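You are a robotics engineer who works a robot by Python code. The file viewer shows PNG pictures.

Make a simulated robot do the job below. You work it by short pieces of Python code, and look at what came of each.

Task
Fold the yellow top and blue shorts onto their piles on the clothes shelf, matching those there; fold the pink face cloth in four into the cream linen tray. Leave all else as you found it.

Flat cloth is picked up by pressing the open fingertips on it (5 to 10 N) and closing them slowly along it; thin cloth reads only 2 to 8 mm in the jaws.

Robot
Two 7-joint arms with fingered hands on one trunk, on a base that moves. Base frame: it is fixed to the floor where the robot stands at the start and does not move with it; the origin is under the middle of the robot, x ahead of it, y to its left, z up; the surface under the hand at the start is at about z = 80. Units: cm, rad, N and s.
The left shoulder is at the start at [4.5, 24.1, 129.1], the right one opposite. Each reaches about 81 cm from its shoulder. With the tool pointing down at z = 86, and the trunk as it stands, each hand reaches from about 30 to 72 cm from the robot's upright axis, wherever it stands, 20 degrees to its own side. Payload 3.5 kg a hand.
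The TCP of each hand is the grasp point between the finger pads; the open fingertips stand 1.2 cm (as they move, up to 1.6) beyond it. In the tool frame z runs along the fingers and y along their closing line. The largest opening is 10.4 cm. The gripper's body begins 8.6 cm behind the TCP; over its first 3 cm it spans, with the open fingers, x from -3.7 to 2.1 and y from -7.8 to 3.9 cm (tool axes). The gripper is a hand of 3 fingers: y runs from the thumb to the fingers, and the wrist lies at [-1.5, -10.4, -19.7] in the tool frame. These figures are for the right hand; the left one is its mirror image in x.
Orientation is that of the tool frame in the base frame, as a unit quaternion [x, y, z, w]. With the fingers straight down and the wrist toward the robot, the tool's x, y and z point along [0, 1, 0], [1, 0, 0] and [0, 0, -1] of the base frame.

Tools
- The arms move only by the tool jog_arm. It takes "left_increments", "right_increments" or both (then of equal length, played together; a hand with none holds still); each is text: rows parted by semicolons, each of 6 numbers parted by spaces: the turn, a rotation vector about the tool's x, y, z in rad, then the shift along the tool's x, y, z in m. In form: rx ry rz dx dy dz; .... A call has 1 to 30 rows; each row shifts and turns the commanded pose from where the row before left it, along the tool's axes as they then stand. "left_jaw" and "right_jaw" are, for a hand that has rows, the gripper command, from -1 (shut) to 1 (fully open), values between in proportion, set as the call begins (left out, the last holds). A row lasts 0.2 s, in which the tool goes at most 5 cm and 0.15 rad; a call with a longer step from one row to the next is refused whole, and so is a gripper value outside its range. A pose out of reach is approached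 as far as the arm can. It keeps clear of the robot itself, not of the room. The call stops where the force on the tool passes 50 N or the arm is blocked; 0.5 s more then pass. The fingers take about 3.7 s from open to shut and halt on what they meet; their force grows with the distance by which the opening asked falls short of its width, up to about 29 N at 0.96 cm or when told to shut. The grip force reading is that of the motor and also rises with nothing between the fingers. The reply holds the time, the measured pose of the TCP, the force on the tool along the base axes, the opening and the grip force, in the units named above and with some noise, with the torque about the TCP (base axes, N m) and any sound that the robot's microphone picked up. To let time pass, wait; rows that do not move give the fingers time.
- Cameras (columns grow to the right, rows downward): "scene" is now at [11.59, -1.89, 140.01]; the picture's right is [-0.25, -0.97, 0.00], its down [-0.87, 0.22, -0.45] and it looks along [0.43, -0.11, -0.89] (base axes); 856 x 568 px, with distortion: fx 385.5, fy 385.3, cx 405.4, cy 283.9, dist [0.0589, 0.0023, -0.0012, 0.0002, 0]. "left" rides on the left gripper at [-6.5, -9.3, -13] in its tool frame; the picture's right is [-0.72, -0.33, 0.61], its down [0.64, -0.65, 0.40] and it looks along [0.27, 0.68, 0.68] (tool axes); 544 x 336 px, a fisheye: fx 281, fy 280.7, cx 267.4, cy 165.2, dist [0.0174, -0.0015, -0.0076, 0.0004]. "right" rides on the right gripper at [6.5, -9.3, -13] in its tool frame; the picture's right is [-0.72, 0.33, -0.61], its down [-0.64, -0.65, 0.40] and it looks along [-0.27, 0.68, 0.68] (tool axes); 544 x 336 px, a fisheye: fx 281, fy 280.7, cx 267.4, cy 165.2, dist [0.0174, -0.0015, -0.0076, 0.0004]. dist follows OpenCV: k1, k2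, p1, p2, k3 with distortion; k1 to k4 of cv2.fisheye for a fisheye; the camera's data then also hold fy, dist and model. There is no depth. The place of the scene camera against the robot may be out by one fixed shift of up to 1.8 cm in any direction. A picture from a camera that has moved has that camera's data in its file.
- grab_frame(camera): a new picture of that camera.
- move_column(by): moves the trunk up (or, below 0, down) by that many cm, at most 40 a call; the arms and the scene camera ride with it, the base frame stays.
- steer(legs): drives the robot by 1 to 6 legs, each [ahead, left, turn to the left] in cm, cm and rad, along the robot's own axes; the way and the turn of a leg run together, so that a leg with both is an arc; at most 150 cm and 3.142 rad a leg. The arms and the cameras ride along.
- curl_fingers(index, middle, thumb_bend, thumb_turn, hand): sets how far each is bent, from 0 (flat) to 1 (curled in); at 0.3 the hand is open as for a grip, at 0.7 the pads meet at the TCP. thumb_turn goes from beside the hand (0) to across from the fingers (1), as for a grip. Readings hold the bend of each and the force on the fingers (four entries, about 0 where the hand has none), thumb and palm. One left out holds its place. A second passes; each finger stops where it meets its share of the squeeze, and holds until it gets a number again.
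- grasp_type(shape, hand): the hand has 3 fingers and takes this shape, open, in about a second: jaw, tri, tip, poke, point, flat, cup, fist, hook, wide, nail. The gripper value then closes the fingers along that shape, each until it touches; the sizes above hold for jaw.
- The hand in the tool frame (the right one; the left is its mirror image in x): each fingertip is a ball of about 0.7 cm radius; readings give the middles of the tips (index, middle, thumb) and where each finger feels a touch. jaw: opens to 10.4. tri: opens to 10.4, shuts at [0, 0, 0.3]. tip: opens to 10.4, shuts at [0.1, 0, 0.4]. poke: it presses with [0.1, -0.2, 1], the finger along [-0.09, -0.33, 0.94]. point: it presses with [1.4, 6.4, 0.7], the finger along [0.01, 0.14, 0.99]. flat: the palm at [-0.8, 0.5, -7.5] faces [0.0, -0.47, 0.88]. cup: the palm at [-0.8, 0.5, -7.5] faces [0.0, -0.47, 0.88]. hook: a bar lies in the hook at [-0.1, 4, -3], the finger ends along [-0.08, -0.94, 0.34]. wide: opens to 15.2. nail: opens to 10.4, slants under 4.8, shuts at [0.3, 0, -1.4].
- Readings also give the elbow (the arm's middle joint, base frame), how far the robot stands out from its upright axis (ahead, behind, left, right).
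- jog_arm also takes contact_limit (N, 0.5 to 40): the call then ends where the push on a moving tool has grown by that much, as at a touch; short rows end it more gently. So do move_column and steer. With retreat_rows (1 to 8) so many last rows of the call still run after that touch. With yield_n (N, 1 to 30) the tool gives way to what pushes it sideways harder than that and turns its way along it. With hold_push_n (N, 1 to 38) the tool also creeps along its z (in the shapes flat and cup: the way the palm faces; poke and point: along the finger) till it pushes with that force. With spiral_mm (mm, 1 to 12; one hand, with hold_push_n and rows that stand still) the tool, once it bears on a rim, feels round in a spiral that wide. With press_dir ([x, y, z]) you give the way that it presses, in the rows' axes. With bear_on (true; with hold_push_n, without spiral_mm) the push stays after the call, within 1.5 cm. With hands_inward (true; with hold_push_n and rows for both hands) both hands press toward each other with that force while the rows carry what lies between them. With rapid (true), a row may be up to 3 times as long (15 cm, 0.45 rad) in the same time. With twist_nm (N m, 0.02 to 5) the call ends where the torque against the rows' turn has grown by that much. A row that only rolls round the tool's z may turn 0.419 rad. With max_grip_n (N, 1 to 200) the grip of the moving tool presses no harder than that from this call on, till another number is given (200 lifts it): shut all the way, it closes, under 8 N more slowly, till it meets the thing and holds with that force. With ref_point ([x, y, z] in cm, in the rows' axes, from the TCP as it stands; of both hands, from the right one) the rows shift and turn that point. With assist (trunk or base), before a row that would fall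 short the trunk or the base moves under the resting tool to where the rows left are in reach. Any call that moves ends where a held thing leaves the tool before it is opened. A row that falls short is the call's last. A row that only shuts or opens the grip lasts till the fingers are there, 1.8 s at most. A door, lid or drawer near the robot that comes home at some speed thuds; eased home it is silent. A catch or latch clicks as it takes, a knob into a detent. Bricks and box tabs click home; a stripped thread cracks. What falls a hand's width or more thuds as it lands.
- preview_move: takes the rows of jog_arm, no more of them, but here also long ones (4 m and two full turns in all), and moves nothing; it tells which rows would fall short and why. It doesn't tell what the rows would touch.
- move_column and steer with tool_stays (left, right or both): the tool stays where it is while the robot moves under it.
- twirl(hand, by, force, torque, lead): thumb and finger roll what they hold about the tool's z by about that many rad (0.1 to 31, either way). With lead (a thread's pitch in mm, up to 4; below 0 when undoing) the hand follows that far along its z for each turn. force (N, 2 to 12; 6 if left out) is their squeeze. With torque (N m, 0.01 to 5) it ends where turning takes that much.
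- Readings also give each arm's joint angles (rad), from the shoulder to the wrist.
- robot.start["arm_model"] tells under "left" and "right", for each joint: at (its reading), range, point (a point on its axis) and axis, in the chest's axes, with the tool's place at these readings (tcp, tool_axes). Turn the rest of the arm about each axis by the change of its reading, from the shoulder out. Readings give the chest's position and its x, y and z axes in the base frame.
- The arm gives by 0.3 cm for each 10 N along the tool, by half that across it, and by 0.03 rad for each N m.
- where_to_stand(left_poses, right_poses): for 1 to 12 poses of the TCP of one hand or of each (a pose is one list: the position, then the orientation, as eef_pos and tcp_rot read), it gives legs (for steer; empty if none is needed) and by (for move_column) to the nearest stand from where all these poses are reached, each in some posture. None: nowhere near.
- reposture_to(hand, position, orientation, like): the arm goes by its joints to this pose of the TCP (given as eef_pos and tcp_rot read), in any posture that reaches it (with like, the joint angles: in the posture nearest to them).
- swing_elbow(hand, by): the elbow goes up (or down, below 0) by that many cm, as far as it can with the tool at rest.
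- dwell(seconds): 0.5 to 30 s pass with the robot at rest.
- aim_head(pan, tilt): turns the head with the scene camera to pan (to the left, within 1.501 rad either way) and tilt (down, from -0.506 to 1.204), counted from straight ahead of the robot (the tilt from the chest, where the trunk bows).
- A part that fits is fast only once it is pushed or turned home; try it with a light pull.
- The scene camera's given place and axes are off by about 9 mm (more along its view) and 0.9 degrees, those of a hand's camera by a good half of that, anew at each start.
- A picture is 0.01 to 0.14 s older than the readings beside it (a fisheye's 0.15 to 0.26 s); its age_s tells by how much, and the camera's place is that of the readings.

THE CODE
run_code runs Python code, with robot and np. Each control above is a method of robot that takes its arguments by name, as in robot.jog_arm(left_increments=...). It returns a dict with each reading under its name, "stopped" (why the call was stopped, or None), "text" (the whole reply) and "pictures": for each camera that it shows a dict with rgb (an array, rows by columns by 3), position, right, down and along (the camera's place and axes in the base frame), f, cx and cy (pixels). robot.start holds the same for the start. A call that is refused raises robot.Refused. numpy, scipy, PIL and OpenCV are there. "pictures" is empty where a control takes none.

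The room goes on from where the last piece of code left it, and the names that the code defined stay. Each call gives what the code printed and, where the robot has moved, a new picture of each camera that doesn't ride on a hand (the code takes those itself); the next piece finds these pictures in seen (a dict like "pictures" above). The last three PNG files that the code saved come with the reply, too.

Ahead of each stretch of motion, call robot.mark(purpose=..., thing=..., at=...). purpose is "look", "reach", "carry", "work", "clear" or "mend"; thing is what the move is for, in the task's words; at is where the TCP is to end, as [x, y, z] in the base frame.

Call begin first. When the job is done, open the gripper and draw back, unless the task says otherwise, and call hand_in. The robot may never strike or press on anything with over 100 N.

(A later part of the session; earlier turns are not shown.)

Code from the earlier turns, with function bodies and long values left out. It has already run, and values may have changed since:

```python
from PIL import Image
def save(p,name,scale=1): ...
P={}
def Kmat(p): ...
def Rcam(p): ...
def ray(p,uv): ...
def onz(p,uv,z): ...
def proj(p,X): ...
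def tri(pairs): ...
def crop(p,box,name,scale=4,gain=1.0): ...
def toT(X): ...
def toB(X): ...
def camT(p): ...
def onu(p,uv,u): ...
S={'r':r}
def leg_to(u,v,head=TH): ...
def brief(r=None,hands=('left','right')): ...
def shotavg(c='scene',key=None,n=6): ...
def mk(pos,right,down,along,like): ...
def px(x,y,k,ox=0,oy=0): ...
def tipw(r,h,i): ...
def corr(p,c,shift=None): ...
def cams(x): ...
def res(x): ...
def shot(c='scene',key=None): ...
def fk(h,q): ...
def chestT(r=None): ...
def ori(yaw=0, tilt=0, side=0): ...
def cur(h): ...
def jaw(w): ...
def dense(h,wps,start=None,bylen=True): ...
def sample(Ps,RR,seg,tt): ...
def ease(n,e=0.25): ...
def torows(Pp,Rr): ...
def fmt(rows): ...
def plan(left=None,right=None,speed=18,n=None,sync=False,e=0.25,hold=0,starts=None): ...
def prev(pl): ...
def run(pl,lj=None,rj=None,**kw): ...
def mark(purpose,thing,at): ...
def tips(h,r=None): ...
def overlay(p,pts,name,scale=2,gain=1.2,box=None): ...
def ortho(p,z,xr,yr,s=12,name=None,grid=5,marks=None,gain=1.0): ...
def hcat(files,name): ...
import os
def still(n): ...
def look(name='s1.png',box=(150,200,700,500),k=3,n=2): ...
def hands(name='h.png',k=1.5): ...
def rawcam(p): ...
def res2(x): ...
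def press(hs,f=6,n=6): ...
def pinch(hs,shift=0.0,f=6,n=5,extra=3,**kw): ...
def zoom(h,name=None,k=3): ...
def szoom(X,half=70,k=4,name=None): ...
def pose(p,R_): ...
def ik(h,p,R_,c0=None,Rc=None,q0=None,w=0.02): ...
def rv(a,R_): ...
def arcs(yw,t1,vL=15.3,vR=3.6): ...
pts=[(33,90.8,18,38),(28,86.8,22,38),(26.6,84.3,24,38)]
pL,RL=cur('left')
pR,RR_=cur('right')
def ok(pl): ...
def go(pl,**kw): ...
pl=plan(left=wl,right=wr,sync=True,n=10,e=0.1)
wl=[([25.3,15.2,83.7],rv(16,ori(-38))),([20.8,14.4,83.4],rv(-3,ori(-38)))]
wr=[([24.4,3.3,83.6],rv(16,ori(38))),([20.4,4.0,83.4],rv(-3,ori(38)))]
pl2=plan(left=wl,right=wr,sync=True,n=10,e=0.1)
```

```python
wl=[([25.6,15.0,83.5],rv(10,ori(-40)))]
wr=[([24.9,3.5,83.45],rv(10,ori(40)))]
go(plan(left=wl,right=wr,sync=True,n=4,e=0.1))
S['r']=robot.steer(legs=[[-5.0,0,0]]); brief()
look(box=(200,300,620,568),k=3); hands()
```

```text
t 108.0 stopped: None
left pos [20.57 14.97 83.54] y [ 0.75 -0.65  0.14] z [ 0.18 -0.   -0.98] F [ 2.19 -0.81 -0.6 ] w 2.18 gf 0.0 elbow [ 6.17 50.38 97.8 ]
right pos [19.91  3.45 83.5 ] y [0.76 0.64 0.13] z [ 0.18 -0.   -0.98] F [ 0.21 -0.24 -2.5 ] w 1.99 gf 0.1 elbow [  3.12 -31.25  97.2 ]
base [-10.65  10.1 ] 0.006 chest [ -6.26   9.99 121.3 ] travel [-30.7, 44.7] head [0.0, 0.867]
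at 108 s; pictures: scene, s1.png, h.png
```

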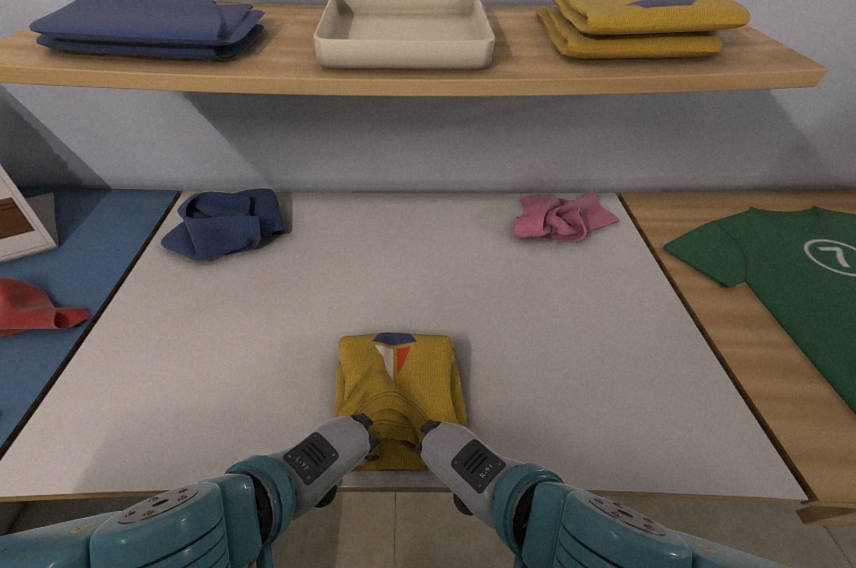

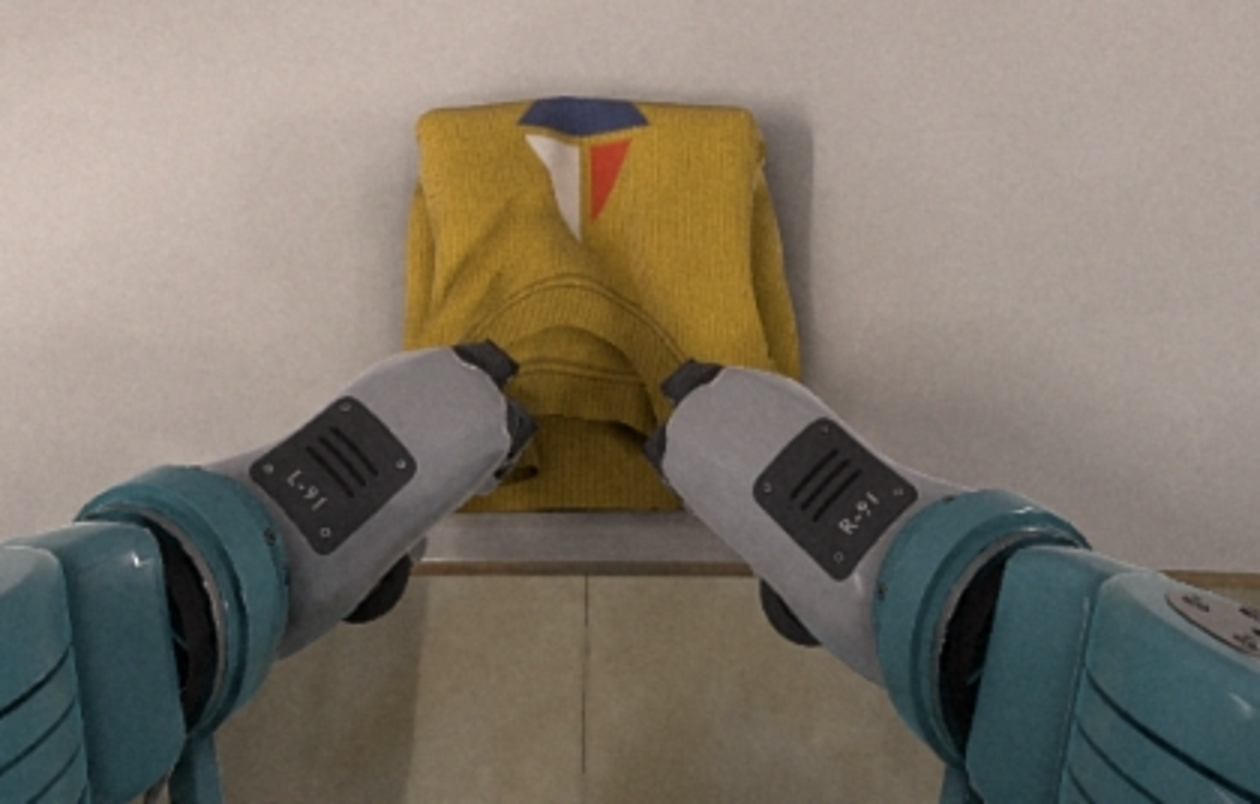

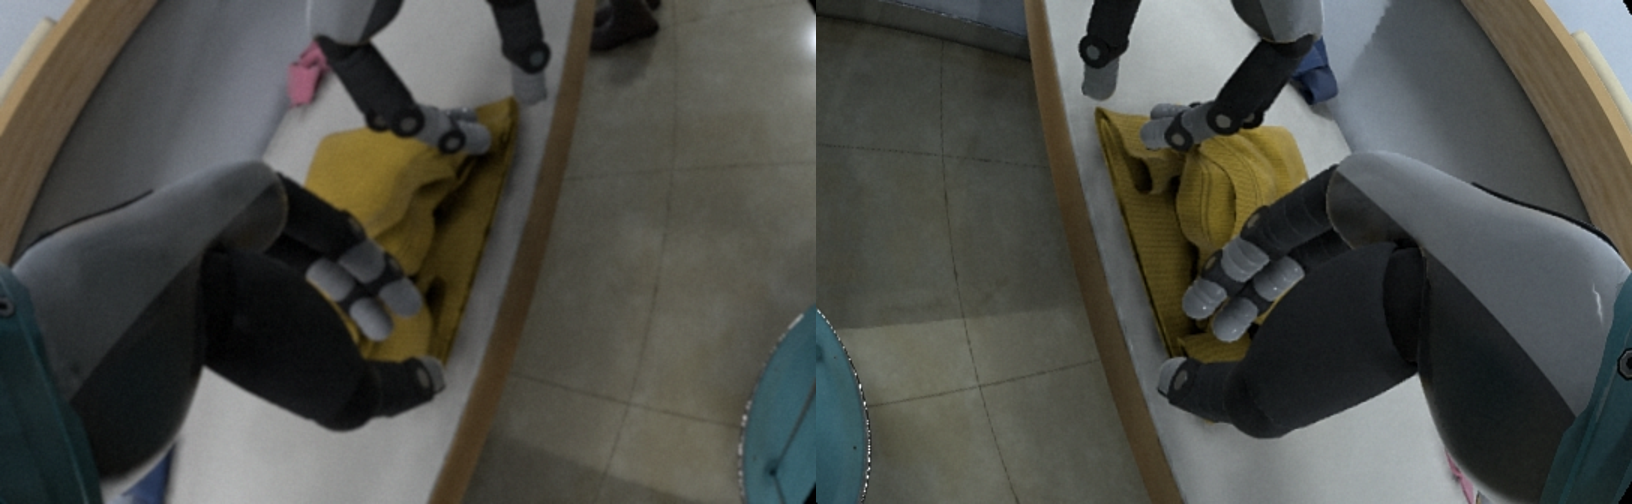

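```python
mark("clear","yellow top",[20,3.5,91.5])
S['r']=robot.move_column(by=8); brief()
look(box=(200,280,620,540),k=3); hands()
for y0,y1,e in [(150,-30,[37,-6]),(160,-20,[37,-6]),(140,-40,[37,-8]),(180,0,[37,-4])]:
    c_=np.array([30.3,9.3]); e=np.array(e)
    w=[([26,4,92],ori(90)),([*c_,87],ori(y0))]+[([*(c_+(e-c_)*t),82],ori(y0+(y1-y0)*t)) for t in np.linspace(0,1,7)]
    print(y0,ok(plan(left=[([27,33,93],ori(-40))]*len(w),right=w,sync=True,speed=20)))
```

```text
t 109.6 stopped: None
left pos [20.68 14.95 91.44] y [ 0.75 -0.65  0.14] z [ 0.18 -0.01 -0.98] F [ 2.54 -0.88 -0.6 ] w 2.18 gf 0.0 elbow [ -1.98  47.04 102.1 ]
right pos [19.99  3.43 91.41] y [0.76 0.64 0.13] z [ 0.17 -0.   -0.98] F [ 0.93 -0.15 -1.9 ] w 1.99 gf 0.0 elbow [ -3.71 -27.95 102.3 ]
base [-10.68  10.1 ] 0.006 chest [ -8.04   9.99 129.24] travel [-38.7, 36.7] head [0.0, 0.867]
150 True
160 True
140 True
right hand would fall short: row 13, 14 (row 13: the arm is stretched; short by 2.4 cm and 0.017 rad; another posture of the arm reaches the last pose; with assist the robot looks for a place from which the rows are in reach)
left fingertips at the last pose, as now bent (base frame): [[37.9, 18.1, 92.7], [39.4, 18.9, 92.7], [36.9, 21.5, 92.8]]
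right fingertips at the last pose, as now bent (base frame): [[34.3, -18.2, 81.7], [33.6, -19.7, 81.7], [30.9, -17.4, 81.8]]
180 False
at 110 s; pictures: scene, s1.png, h.png
```

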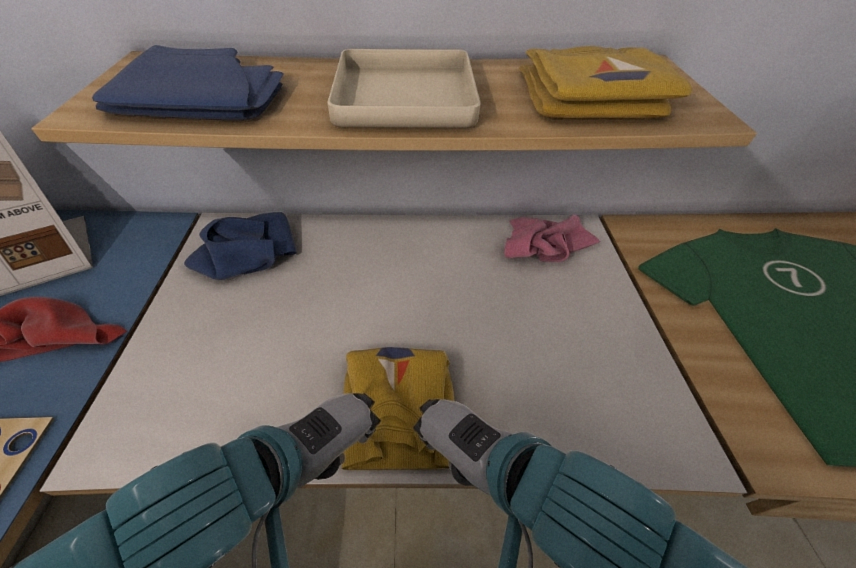

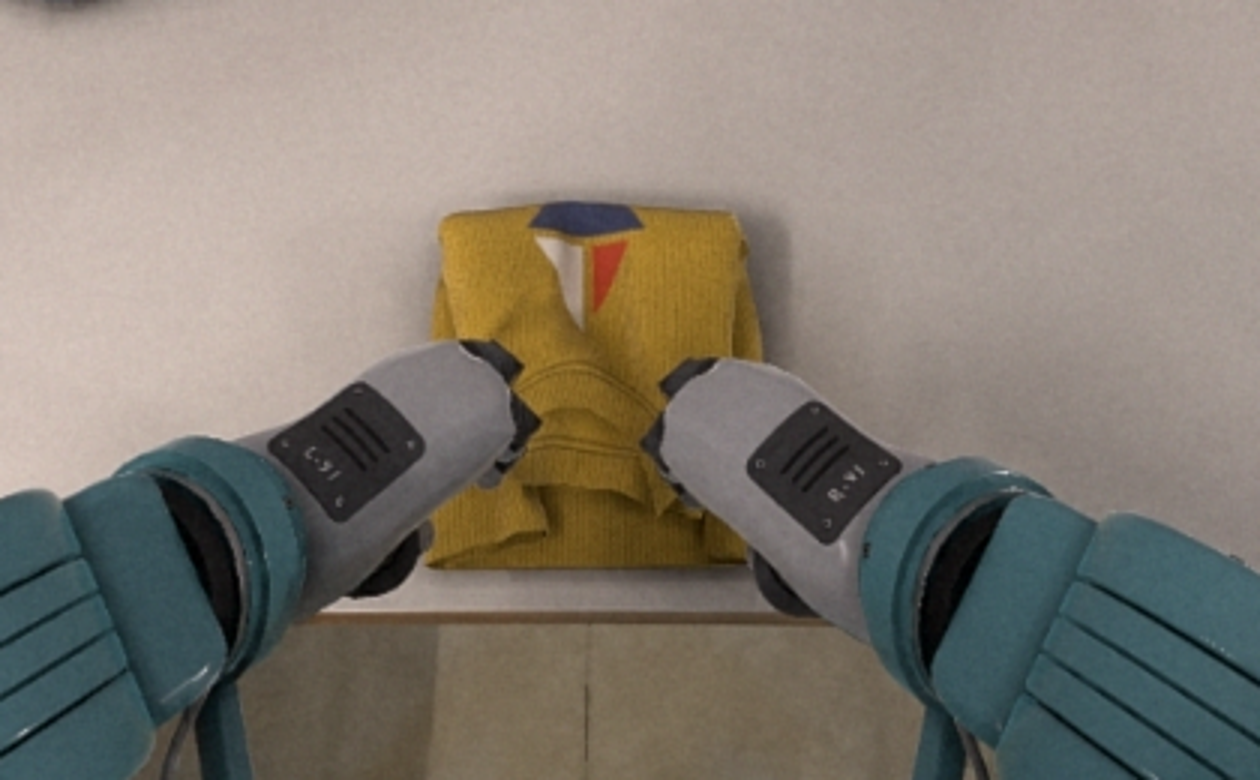

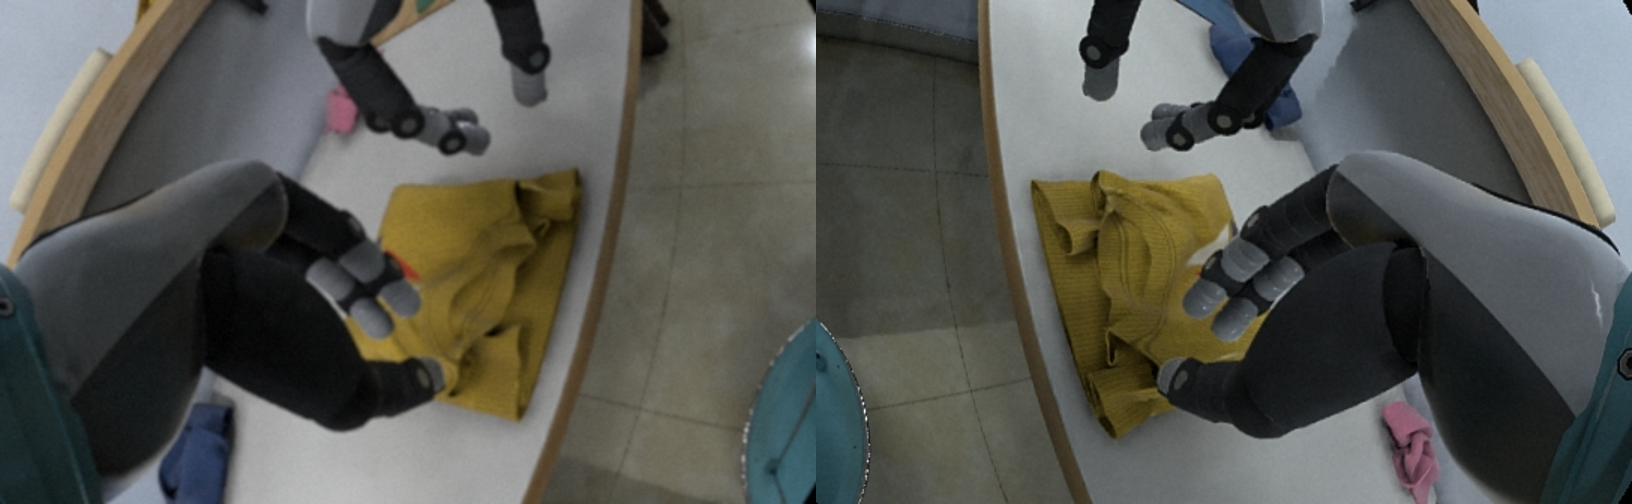

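```python
L=shotavg('left','L',5);R=shotavg('right','R',5)
hcat([overlay(L,[],None,4.5,1.5,(210,95,400,295)),overlay(R,[],None,4.5,1.5,(130,95,320,300))],'h.png')
ims=[]
for p_ in (L,R,P['cur']):
    ortho(p_,82.3,(18,42),(-2,20),26,'a.png',grid=2,gain=1.5); ims.append(Image.open('a.png').copy())
hcat(ims,'o1.png'); os.remove('a.png')
```

```text
at 110 s; pictures: h.png, o1.png
```

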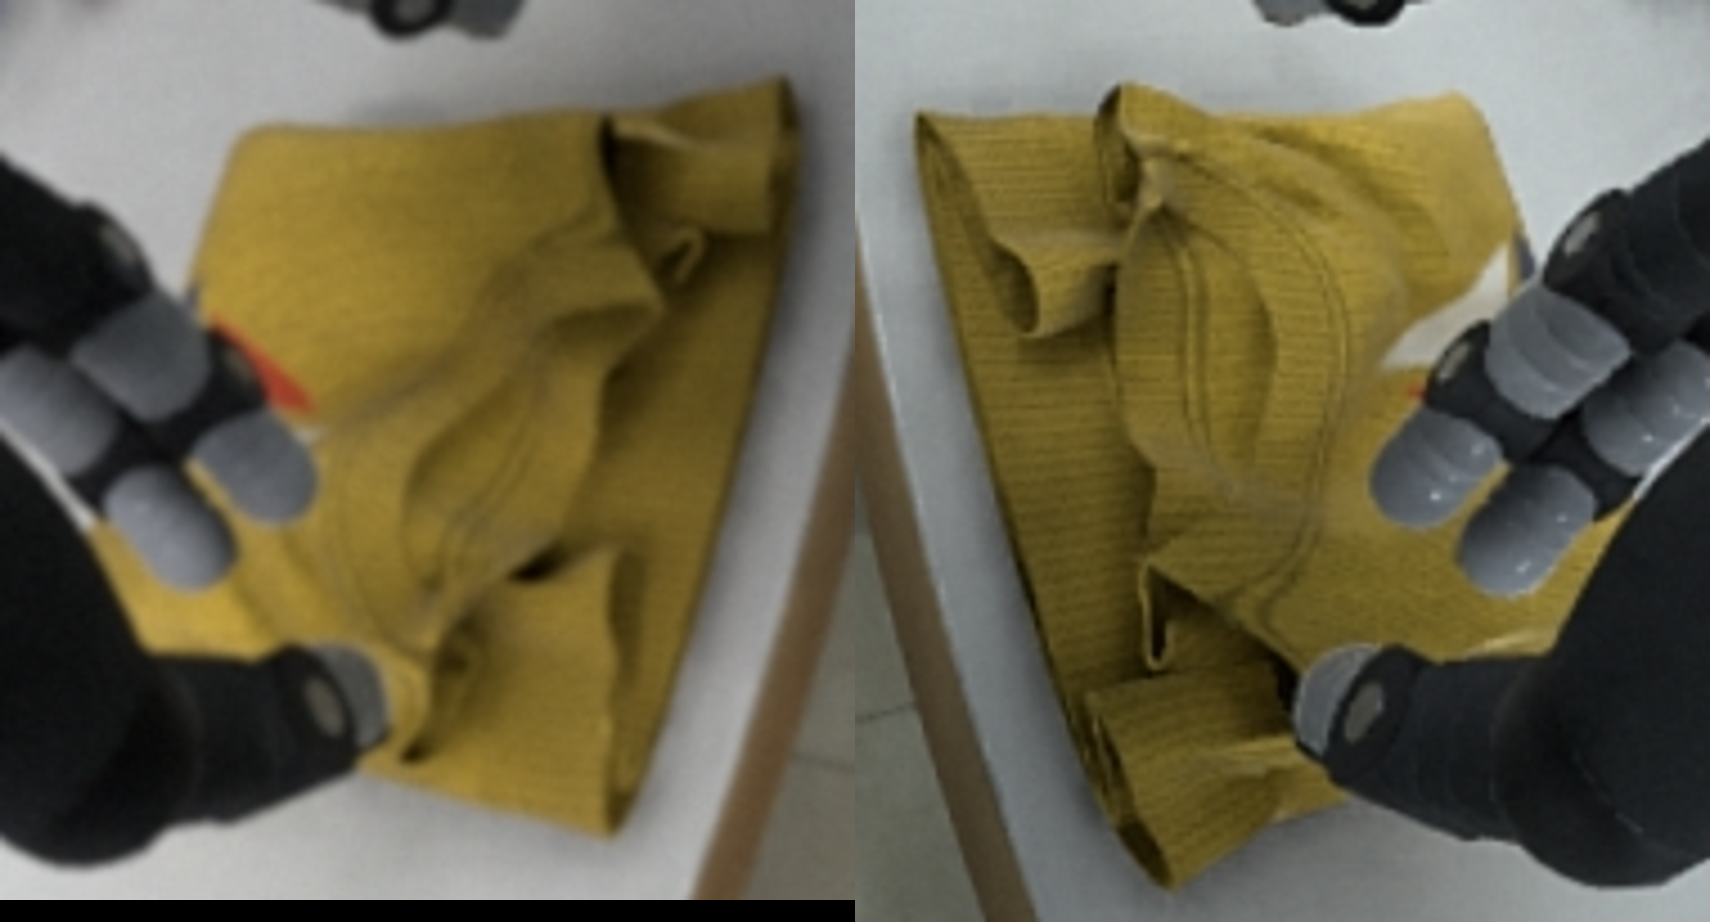

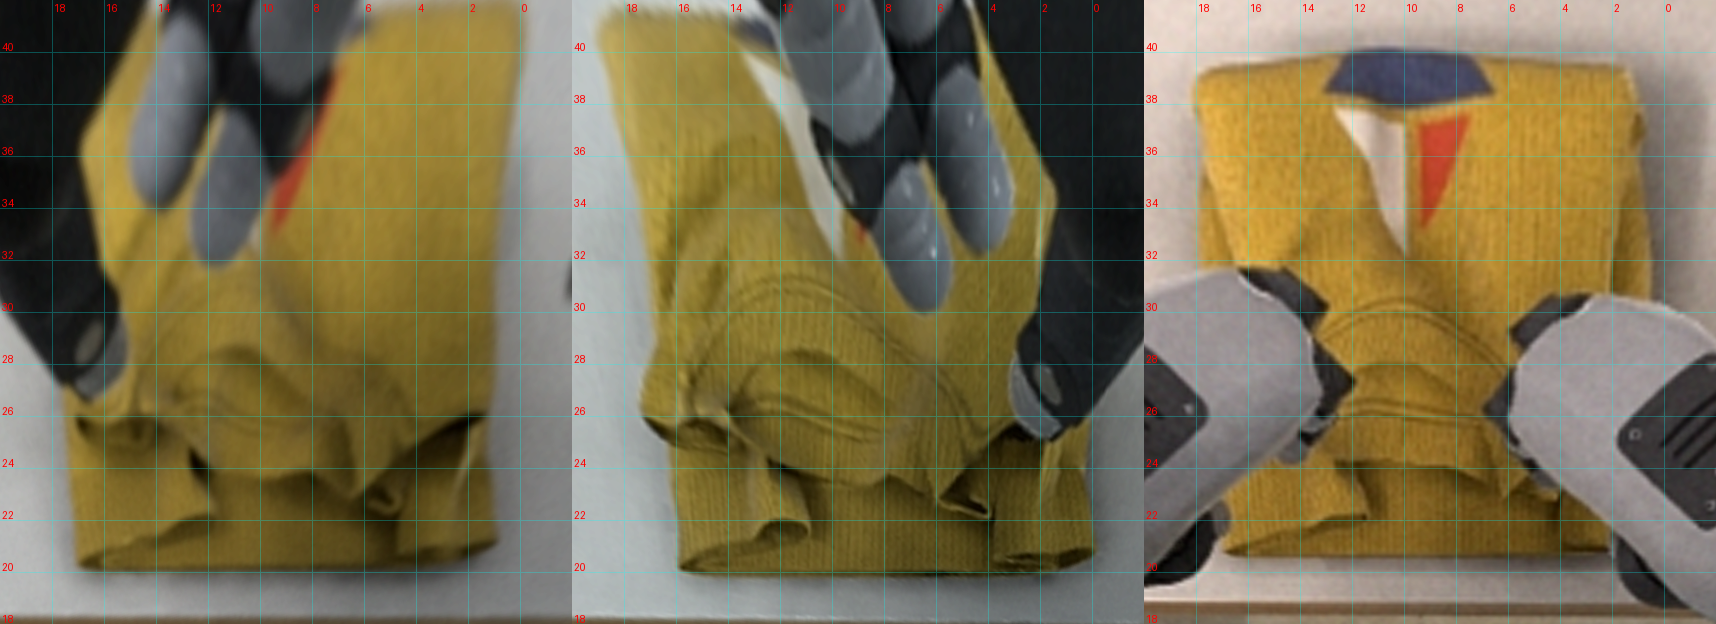

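```python
mark("mend","yellow top",[27.2,3.4,82.6])
wl=[([24,16,86],rv(18,ori(-33))),([25.6,15.8,83.2],rv(20,ori(-28))),([27.1,15.3,82.7],rv(20,ori(-28)))]
wr=[([24,2.8,86],rv(18,ori(33))),([25.6,3.0,83.1],rv(20,ori(28))),([27.1,3.5,82.6],rv(20,ori(28)))]
go(plan(left=wl,right=wr,sync=True,speed=9),lj=jaw(2.8),rj=jaw(2.8)); brief()
hcat([zoom('left'),zoom('right')],'h0.png'); hands()
```

```text
t 111.9 stopped: None
left pos [26.97 15.29 82.75] y [ 0.83 -0.47  0.3 ] z [ 0.34  0.   -0.94] F [ 1.22 -0.57  0.2 ] w 2.92 gf 0.0 elbow [ -5.22  43.17 100.3 ]
right pos [27.09  3.52 82.7 ] y [0.83 0.47 0.3 ] z [ 0.34 -0.   -0.94] F [-0.29 -0.34 -0.7 ] w 2.65 gf 0.1 elbow [ -6.38 -23.43 100.3 ]
base [-10.69  10.1 ] 0.006 chest [ -8.13   9.97 129.25] travel [-38.7, 36.7] head [0.0, 0.867]
at 114 s; pictures: scene, h0.png, h.png
```

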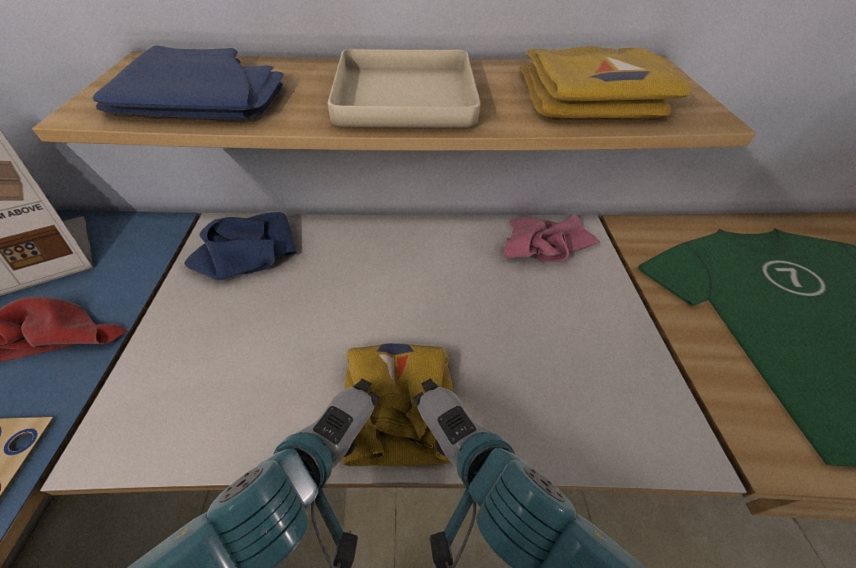

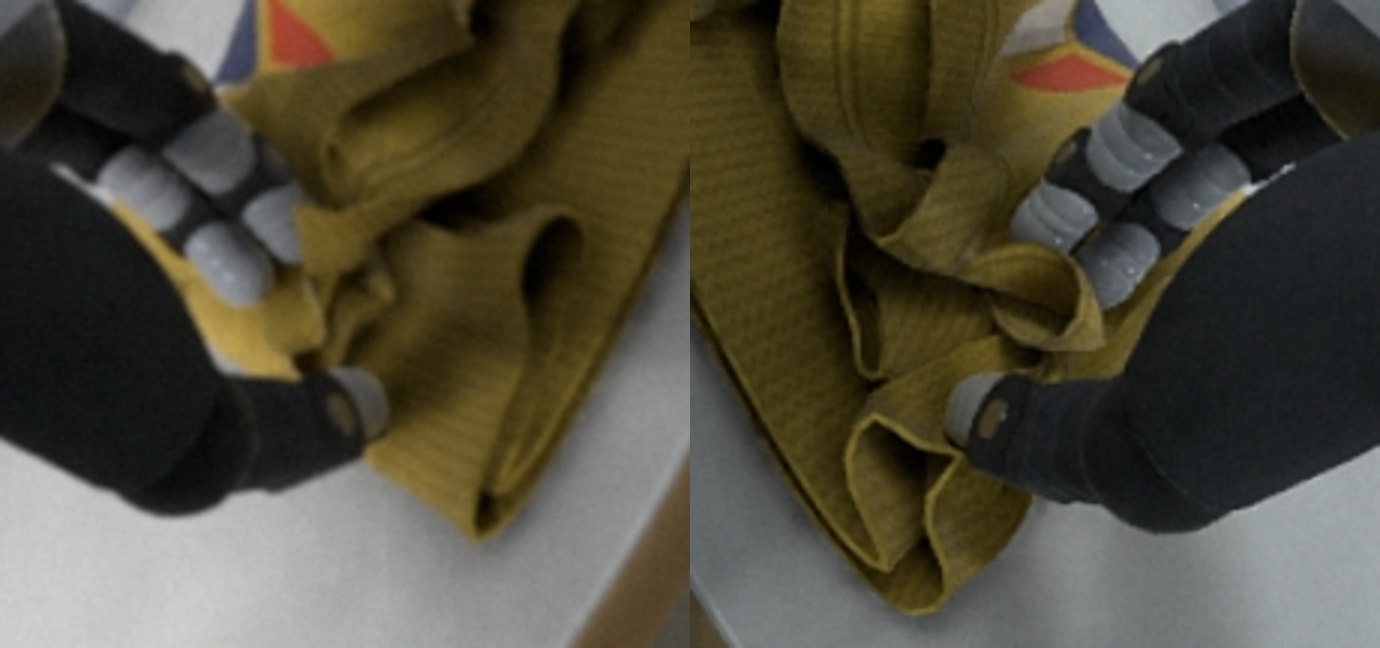

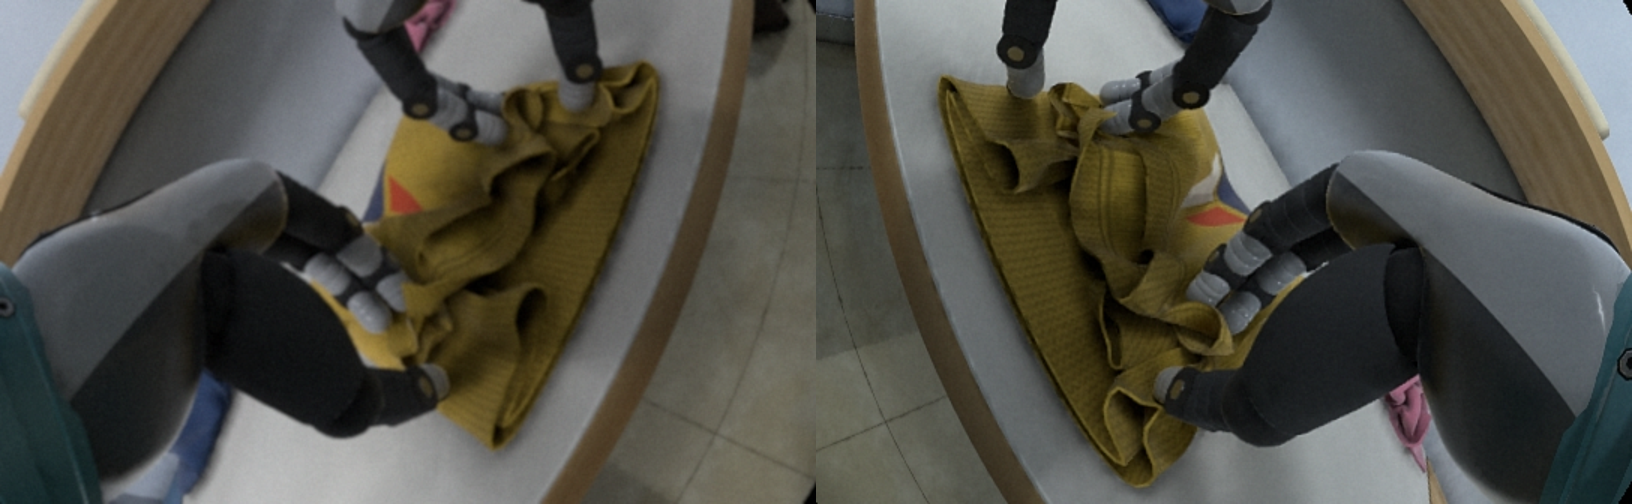

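```python
pL,RL=cur('left');pR,RR_=cur('right')
go(plan(left=[pL+[-0.1,0,0.35]],right=[pR+[-0.2,0,0.7]],n=2,e=0,hold=6),lj=-1,rj=-1,max_grip_n=14); brief(); print(S['r']['left_fingertips'],S['r']['right_fingertips'])
mark("mend","yellow top",[23.2,2.6,83.6])
go(plan(left=[[27.6,15.6,86],[28.2,16.0,89.5]],right=[[27.6,3.2,86],[28.2,2.8,89.5]],speed=7)); brief()
look(box=(250,280,560,520),k=4); hands()
```

```text
t 115.8 stopped: None
left pos [26.95 15.32 83.13] y [ 0.83 -0.47  0.3 ] z [ 0.34  0.   -0.94] F [ 1.83 -0.74  0.2 ] w 0.0 gf 14.0 elbow [ -5.17  43.3  100.3 ]
right pos [26.88  3.54 83.33] y [0.83 0.47 0.3 ] z [ 0.35 -0.   -0.94] F [ 0.92  0.39 -1.1 ] w 0.0 gf 14.2 elbow [ -6.43 -23.56 100.4 ]
base [-10.68  10.1 ] 0.006 chest [ -8.11   9.99 129.25] travel [-38.7, 36.7] head [0.0, 0.867]
[[-0.63, 0.04, 0.39], [1.02, 0.01, 0.41], [0.13, -0.67, 0.42]] [[0.92, 0.32, 0.41], [-1.12, 0.54, 0.65], [-0.12, -0.79, 0.37]]
t 117.9 stopped: None
left pos [28.18 16.08 89.53] y [ 0.83 -0.47  0.3 ] z [ 0.34  0.   -0.94] F [ 2.17 -1.03  0.2 ] w 0.0 gf 13.0 elbow [ -2.71  44.67 101.  ]
right pos [28.22  2.75 89.57] y [0.83 0.47 0.3 ] z [ 0.34 -0.   -0.94] F [ 0.78  0.22 -1.7 ] w 0.0 gf 14.5 elbow [ -4.18 -24.78 100.9 ]
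base [-10.68  10.1 ] 0.006 chest [ -8.11   9.99 129.3 ] travel [-38.7, 36.7] head [0.0, 0.867]
at 121 s; pictures: scene, s1.png, h.png
```

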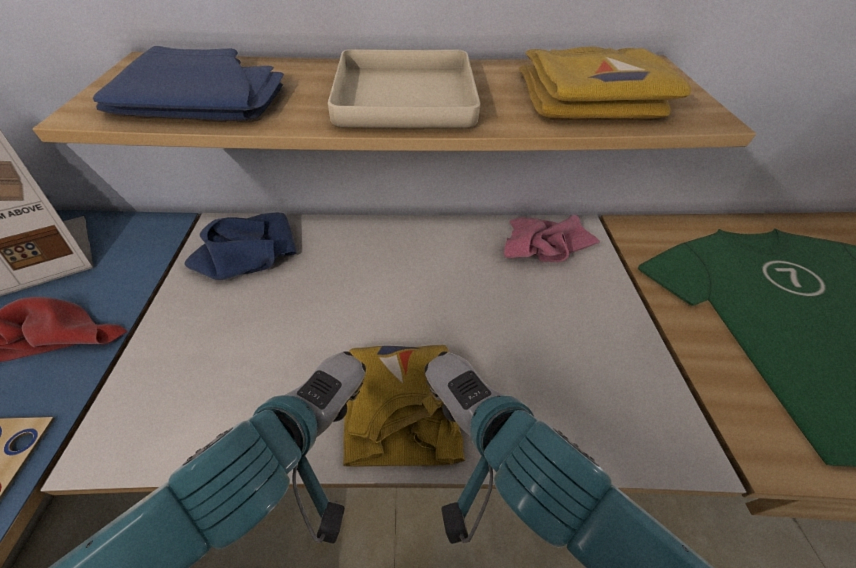

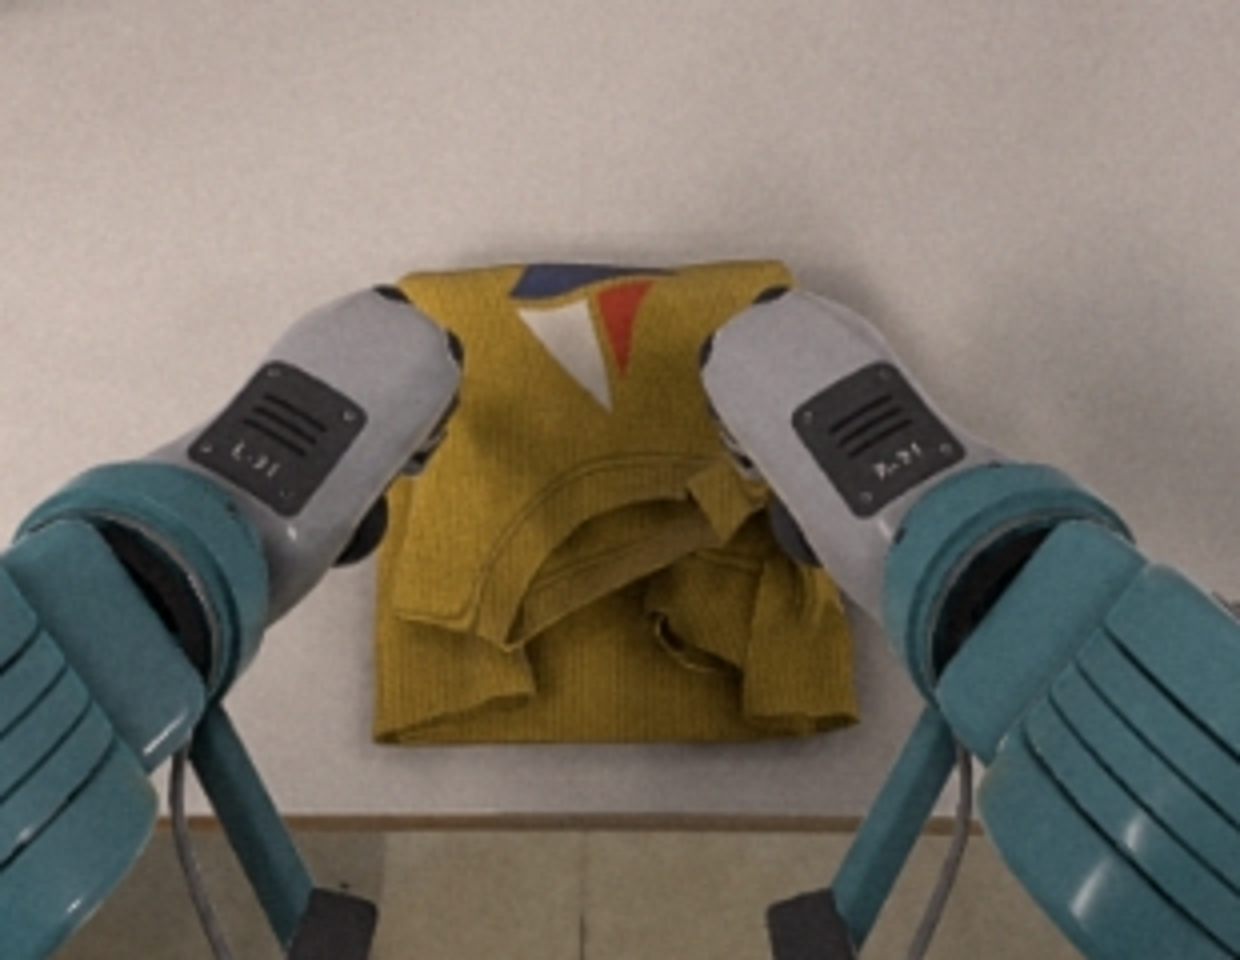

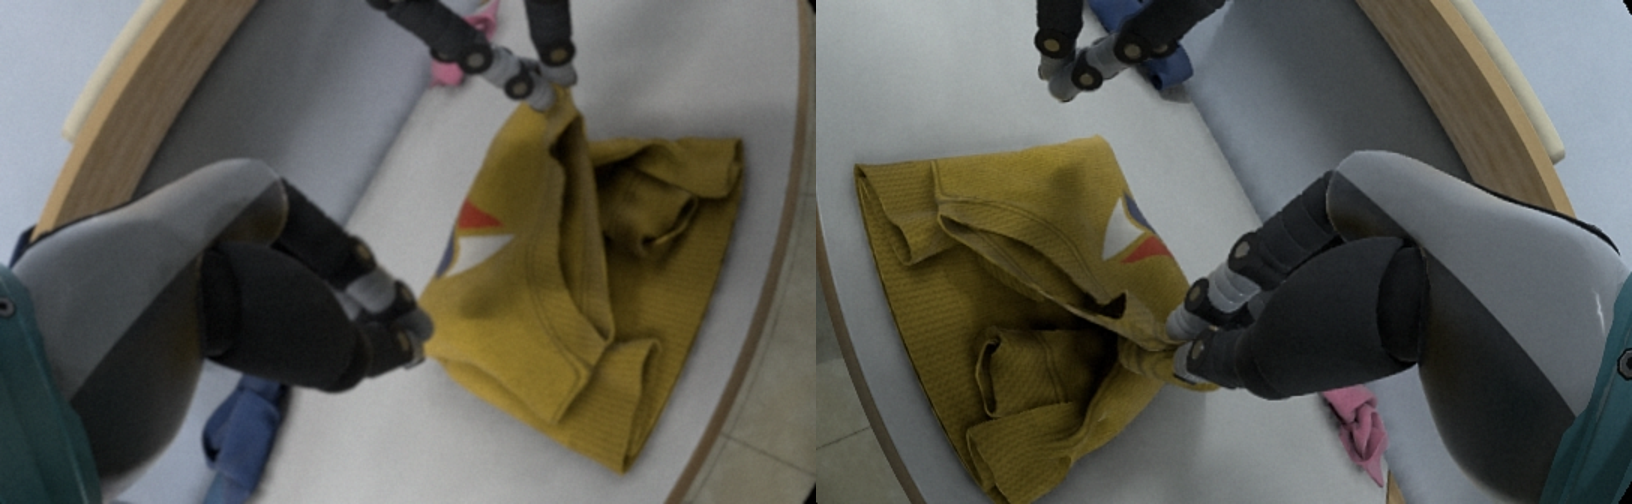

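```python
L=P['L'];R=P['R'];Sx=P['cur']
print('corner',tri([(L,px(556,421,1.5)),(R,px(936-816,187,1.5)),(Sx,px(396,610,4,250,280))]))
print('collar tip',tri([(L,px(612,338,1.5)),(R,px(941-816,216,1.5)),(Sx,px(507,648,4,250,280))]))
print('flap tip',tri([(L,px(657,341,1.5)),(R,px(909-816,263,1.5)),(Sx,px(533,692,4,250,280))]))
print('hem L',tri([(L,px(625,470,1.5)),(R,px(855-816,165,1.5)),(Sx,px(375,741,4,250,280))]))
print('hem R',tri([(L,px(741,141,1.5)),(Sx,px(858,720,4,250,280))]))
ims=[]
for p_ in (L,R,Sx):
    ortho(p_,82.0,(18,42),(-2,20),26,'a.png',grid=2,gain=1.5); ims.append(Image.open('a.png').copy())
hcat(ims,'o1.png'); os.remove('a.png')
```

```text
corner (array([27.1 , 16.69, 79.13]), [0.35, 0.26, 0.36])
collar tip (array([23.79, 12.17, 83.37]), [0.07, 0.04, 0.08])
flap tip (array([22.96, 11.29, 81.08]), [0.1, 0.19, 0.15])
hem L (array([21.59, 16.85, 80.63]), [0.12, 0.08, 0.11])
hem R (array([22.47, -0.45, 80.16]), [0.03, 0.03])
at 121 s; pictures: o1.png
```

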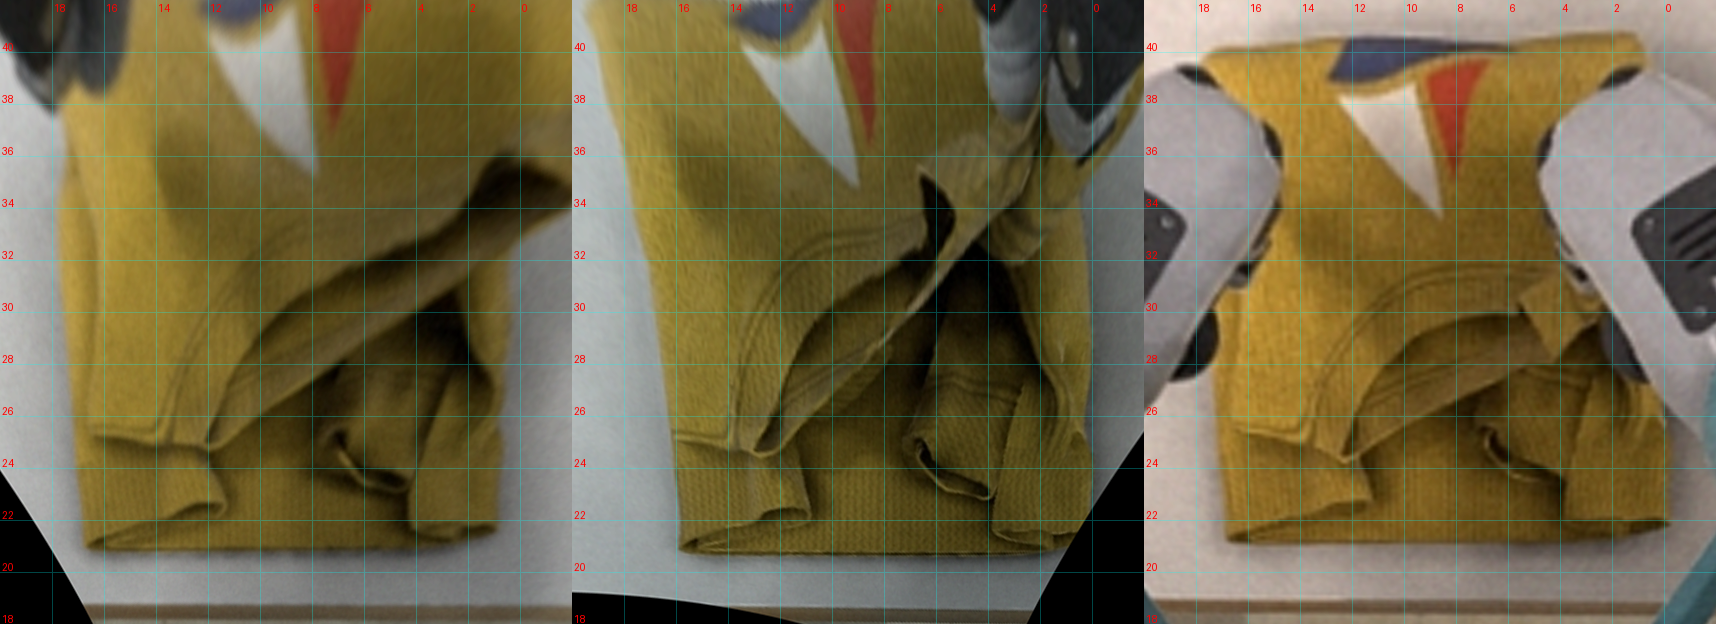

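```python
mark("mend","yellow top",[26.9,14.9,82])
go(plan(left=[([27.2,15.0,86],rv(8,ori(-24))),([26.9,14.9,84],rv(6,ori(-22))),([26.9,14.9,81.95],rv(6,ori(-22)))],n=9,hold=1),lj=jaw(3.0)); brief(hands=['left'])
i1=zoom('left')
pL,RL=cur('left')
go(plan(left=[pL-RL[:,1]*0.9+[0,0,0.1]],n=6,e=0,hold=3),lj=-1); brief(hands=['left']); print(S['r']['left_fingertips'])
i2=zoom('left'); hcat([i1,i2],'h0.png')
go(plan(left=[([26.6,15.5,85],rv(14,ori(-26))),([27.4,15.9,88.3],rv(20,ori(-28)))],speed=7)); brief()
look(box=(250,280,560,520),k=4); hands()
```

```text
t 123.5 stopped: None
left pos [26.91 14.78 82.06] y [ 0.92 -0.38  0.1 ] z [ 0.11 -0.01 -0.99] F [ 0.67 -0.8   3.5 ] w 3.0 gf 0.1 elbow [ -2.55  41.48 100.  ]
base [-10.68  10.1 ] 0.006 chest [ -8.15   9.98 129.3 ] travel [-38.7, 36.7] head [0.0, 0.867]
t 125.8 stopped: None
left pos [26.02 15.08 82.06] y [ 0.92 -0.38  0.1 ] z [ 0.1  -0.01 -0.99] F [ 1.02 -1.63  1.9 ] w 0.0 gf 13.8 elbow [ -3.25  41.84 100.  ]
base [-10.69  10.1 ] 0.006 chest [ -8.14   9.98 129.3 ] travel [-38.7, 36.7] head [0.0, 0.867]
[[-0.77, 0.25, 0.38], [1.09, 0.13, 0.44], [0.0, -0.95, 0.4]]
t 128.6 stopped: None
left pos [27.33 16.01 88.21] y [ 0.83 -0.47  0.3 ] z [ 0.34  0.   -0.94] F [ 2.42 -1.36 -0.5 ] w 0.0 gf 13.8 elbow [ -3.79  44.65 100.9 ]
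right pos [28.17  2.78 89.52] y [0.83 0.47 0.3 ] z [ 0.35 -0.   -0.94] F [ 1.26  0.1  -1.8 ] w 0.0 gf 13.9 elbow [ -4.31 -24.73 100.8 ]
base [-10.68  10.1 ] 0.006 chest [ -8.12  10.   129.26] travel [-38.7, 36.7] head [0.0, 0.867]
at 129 s; pictures: scene, h0.png, s1.png, h.png
```

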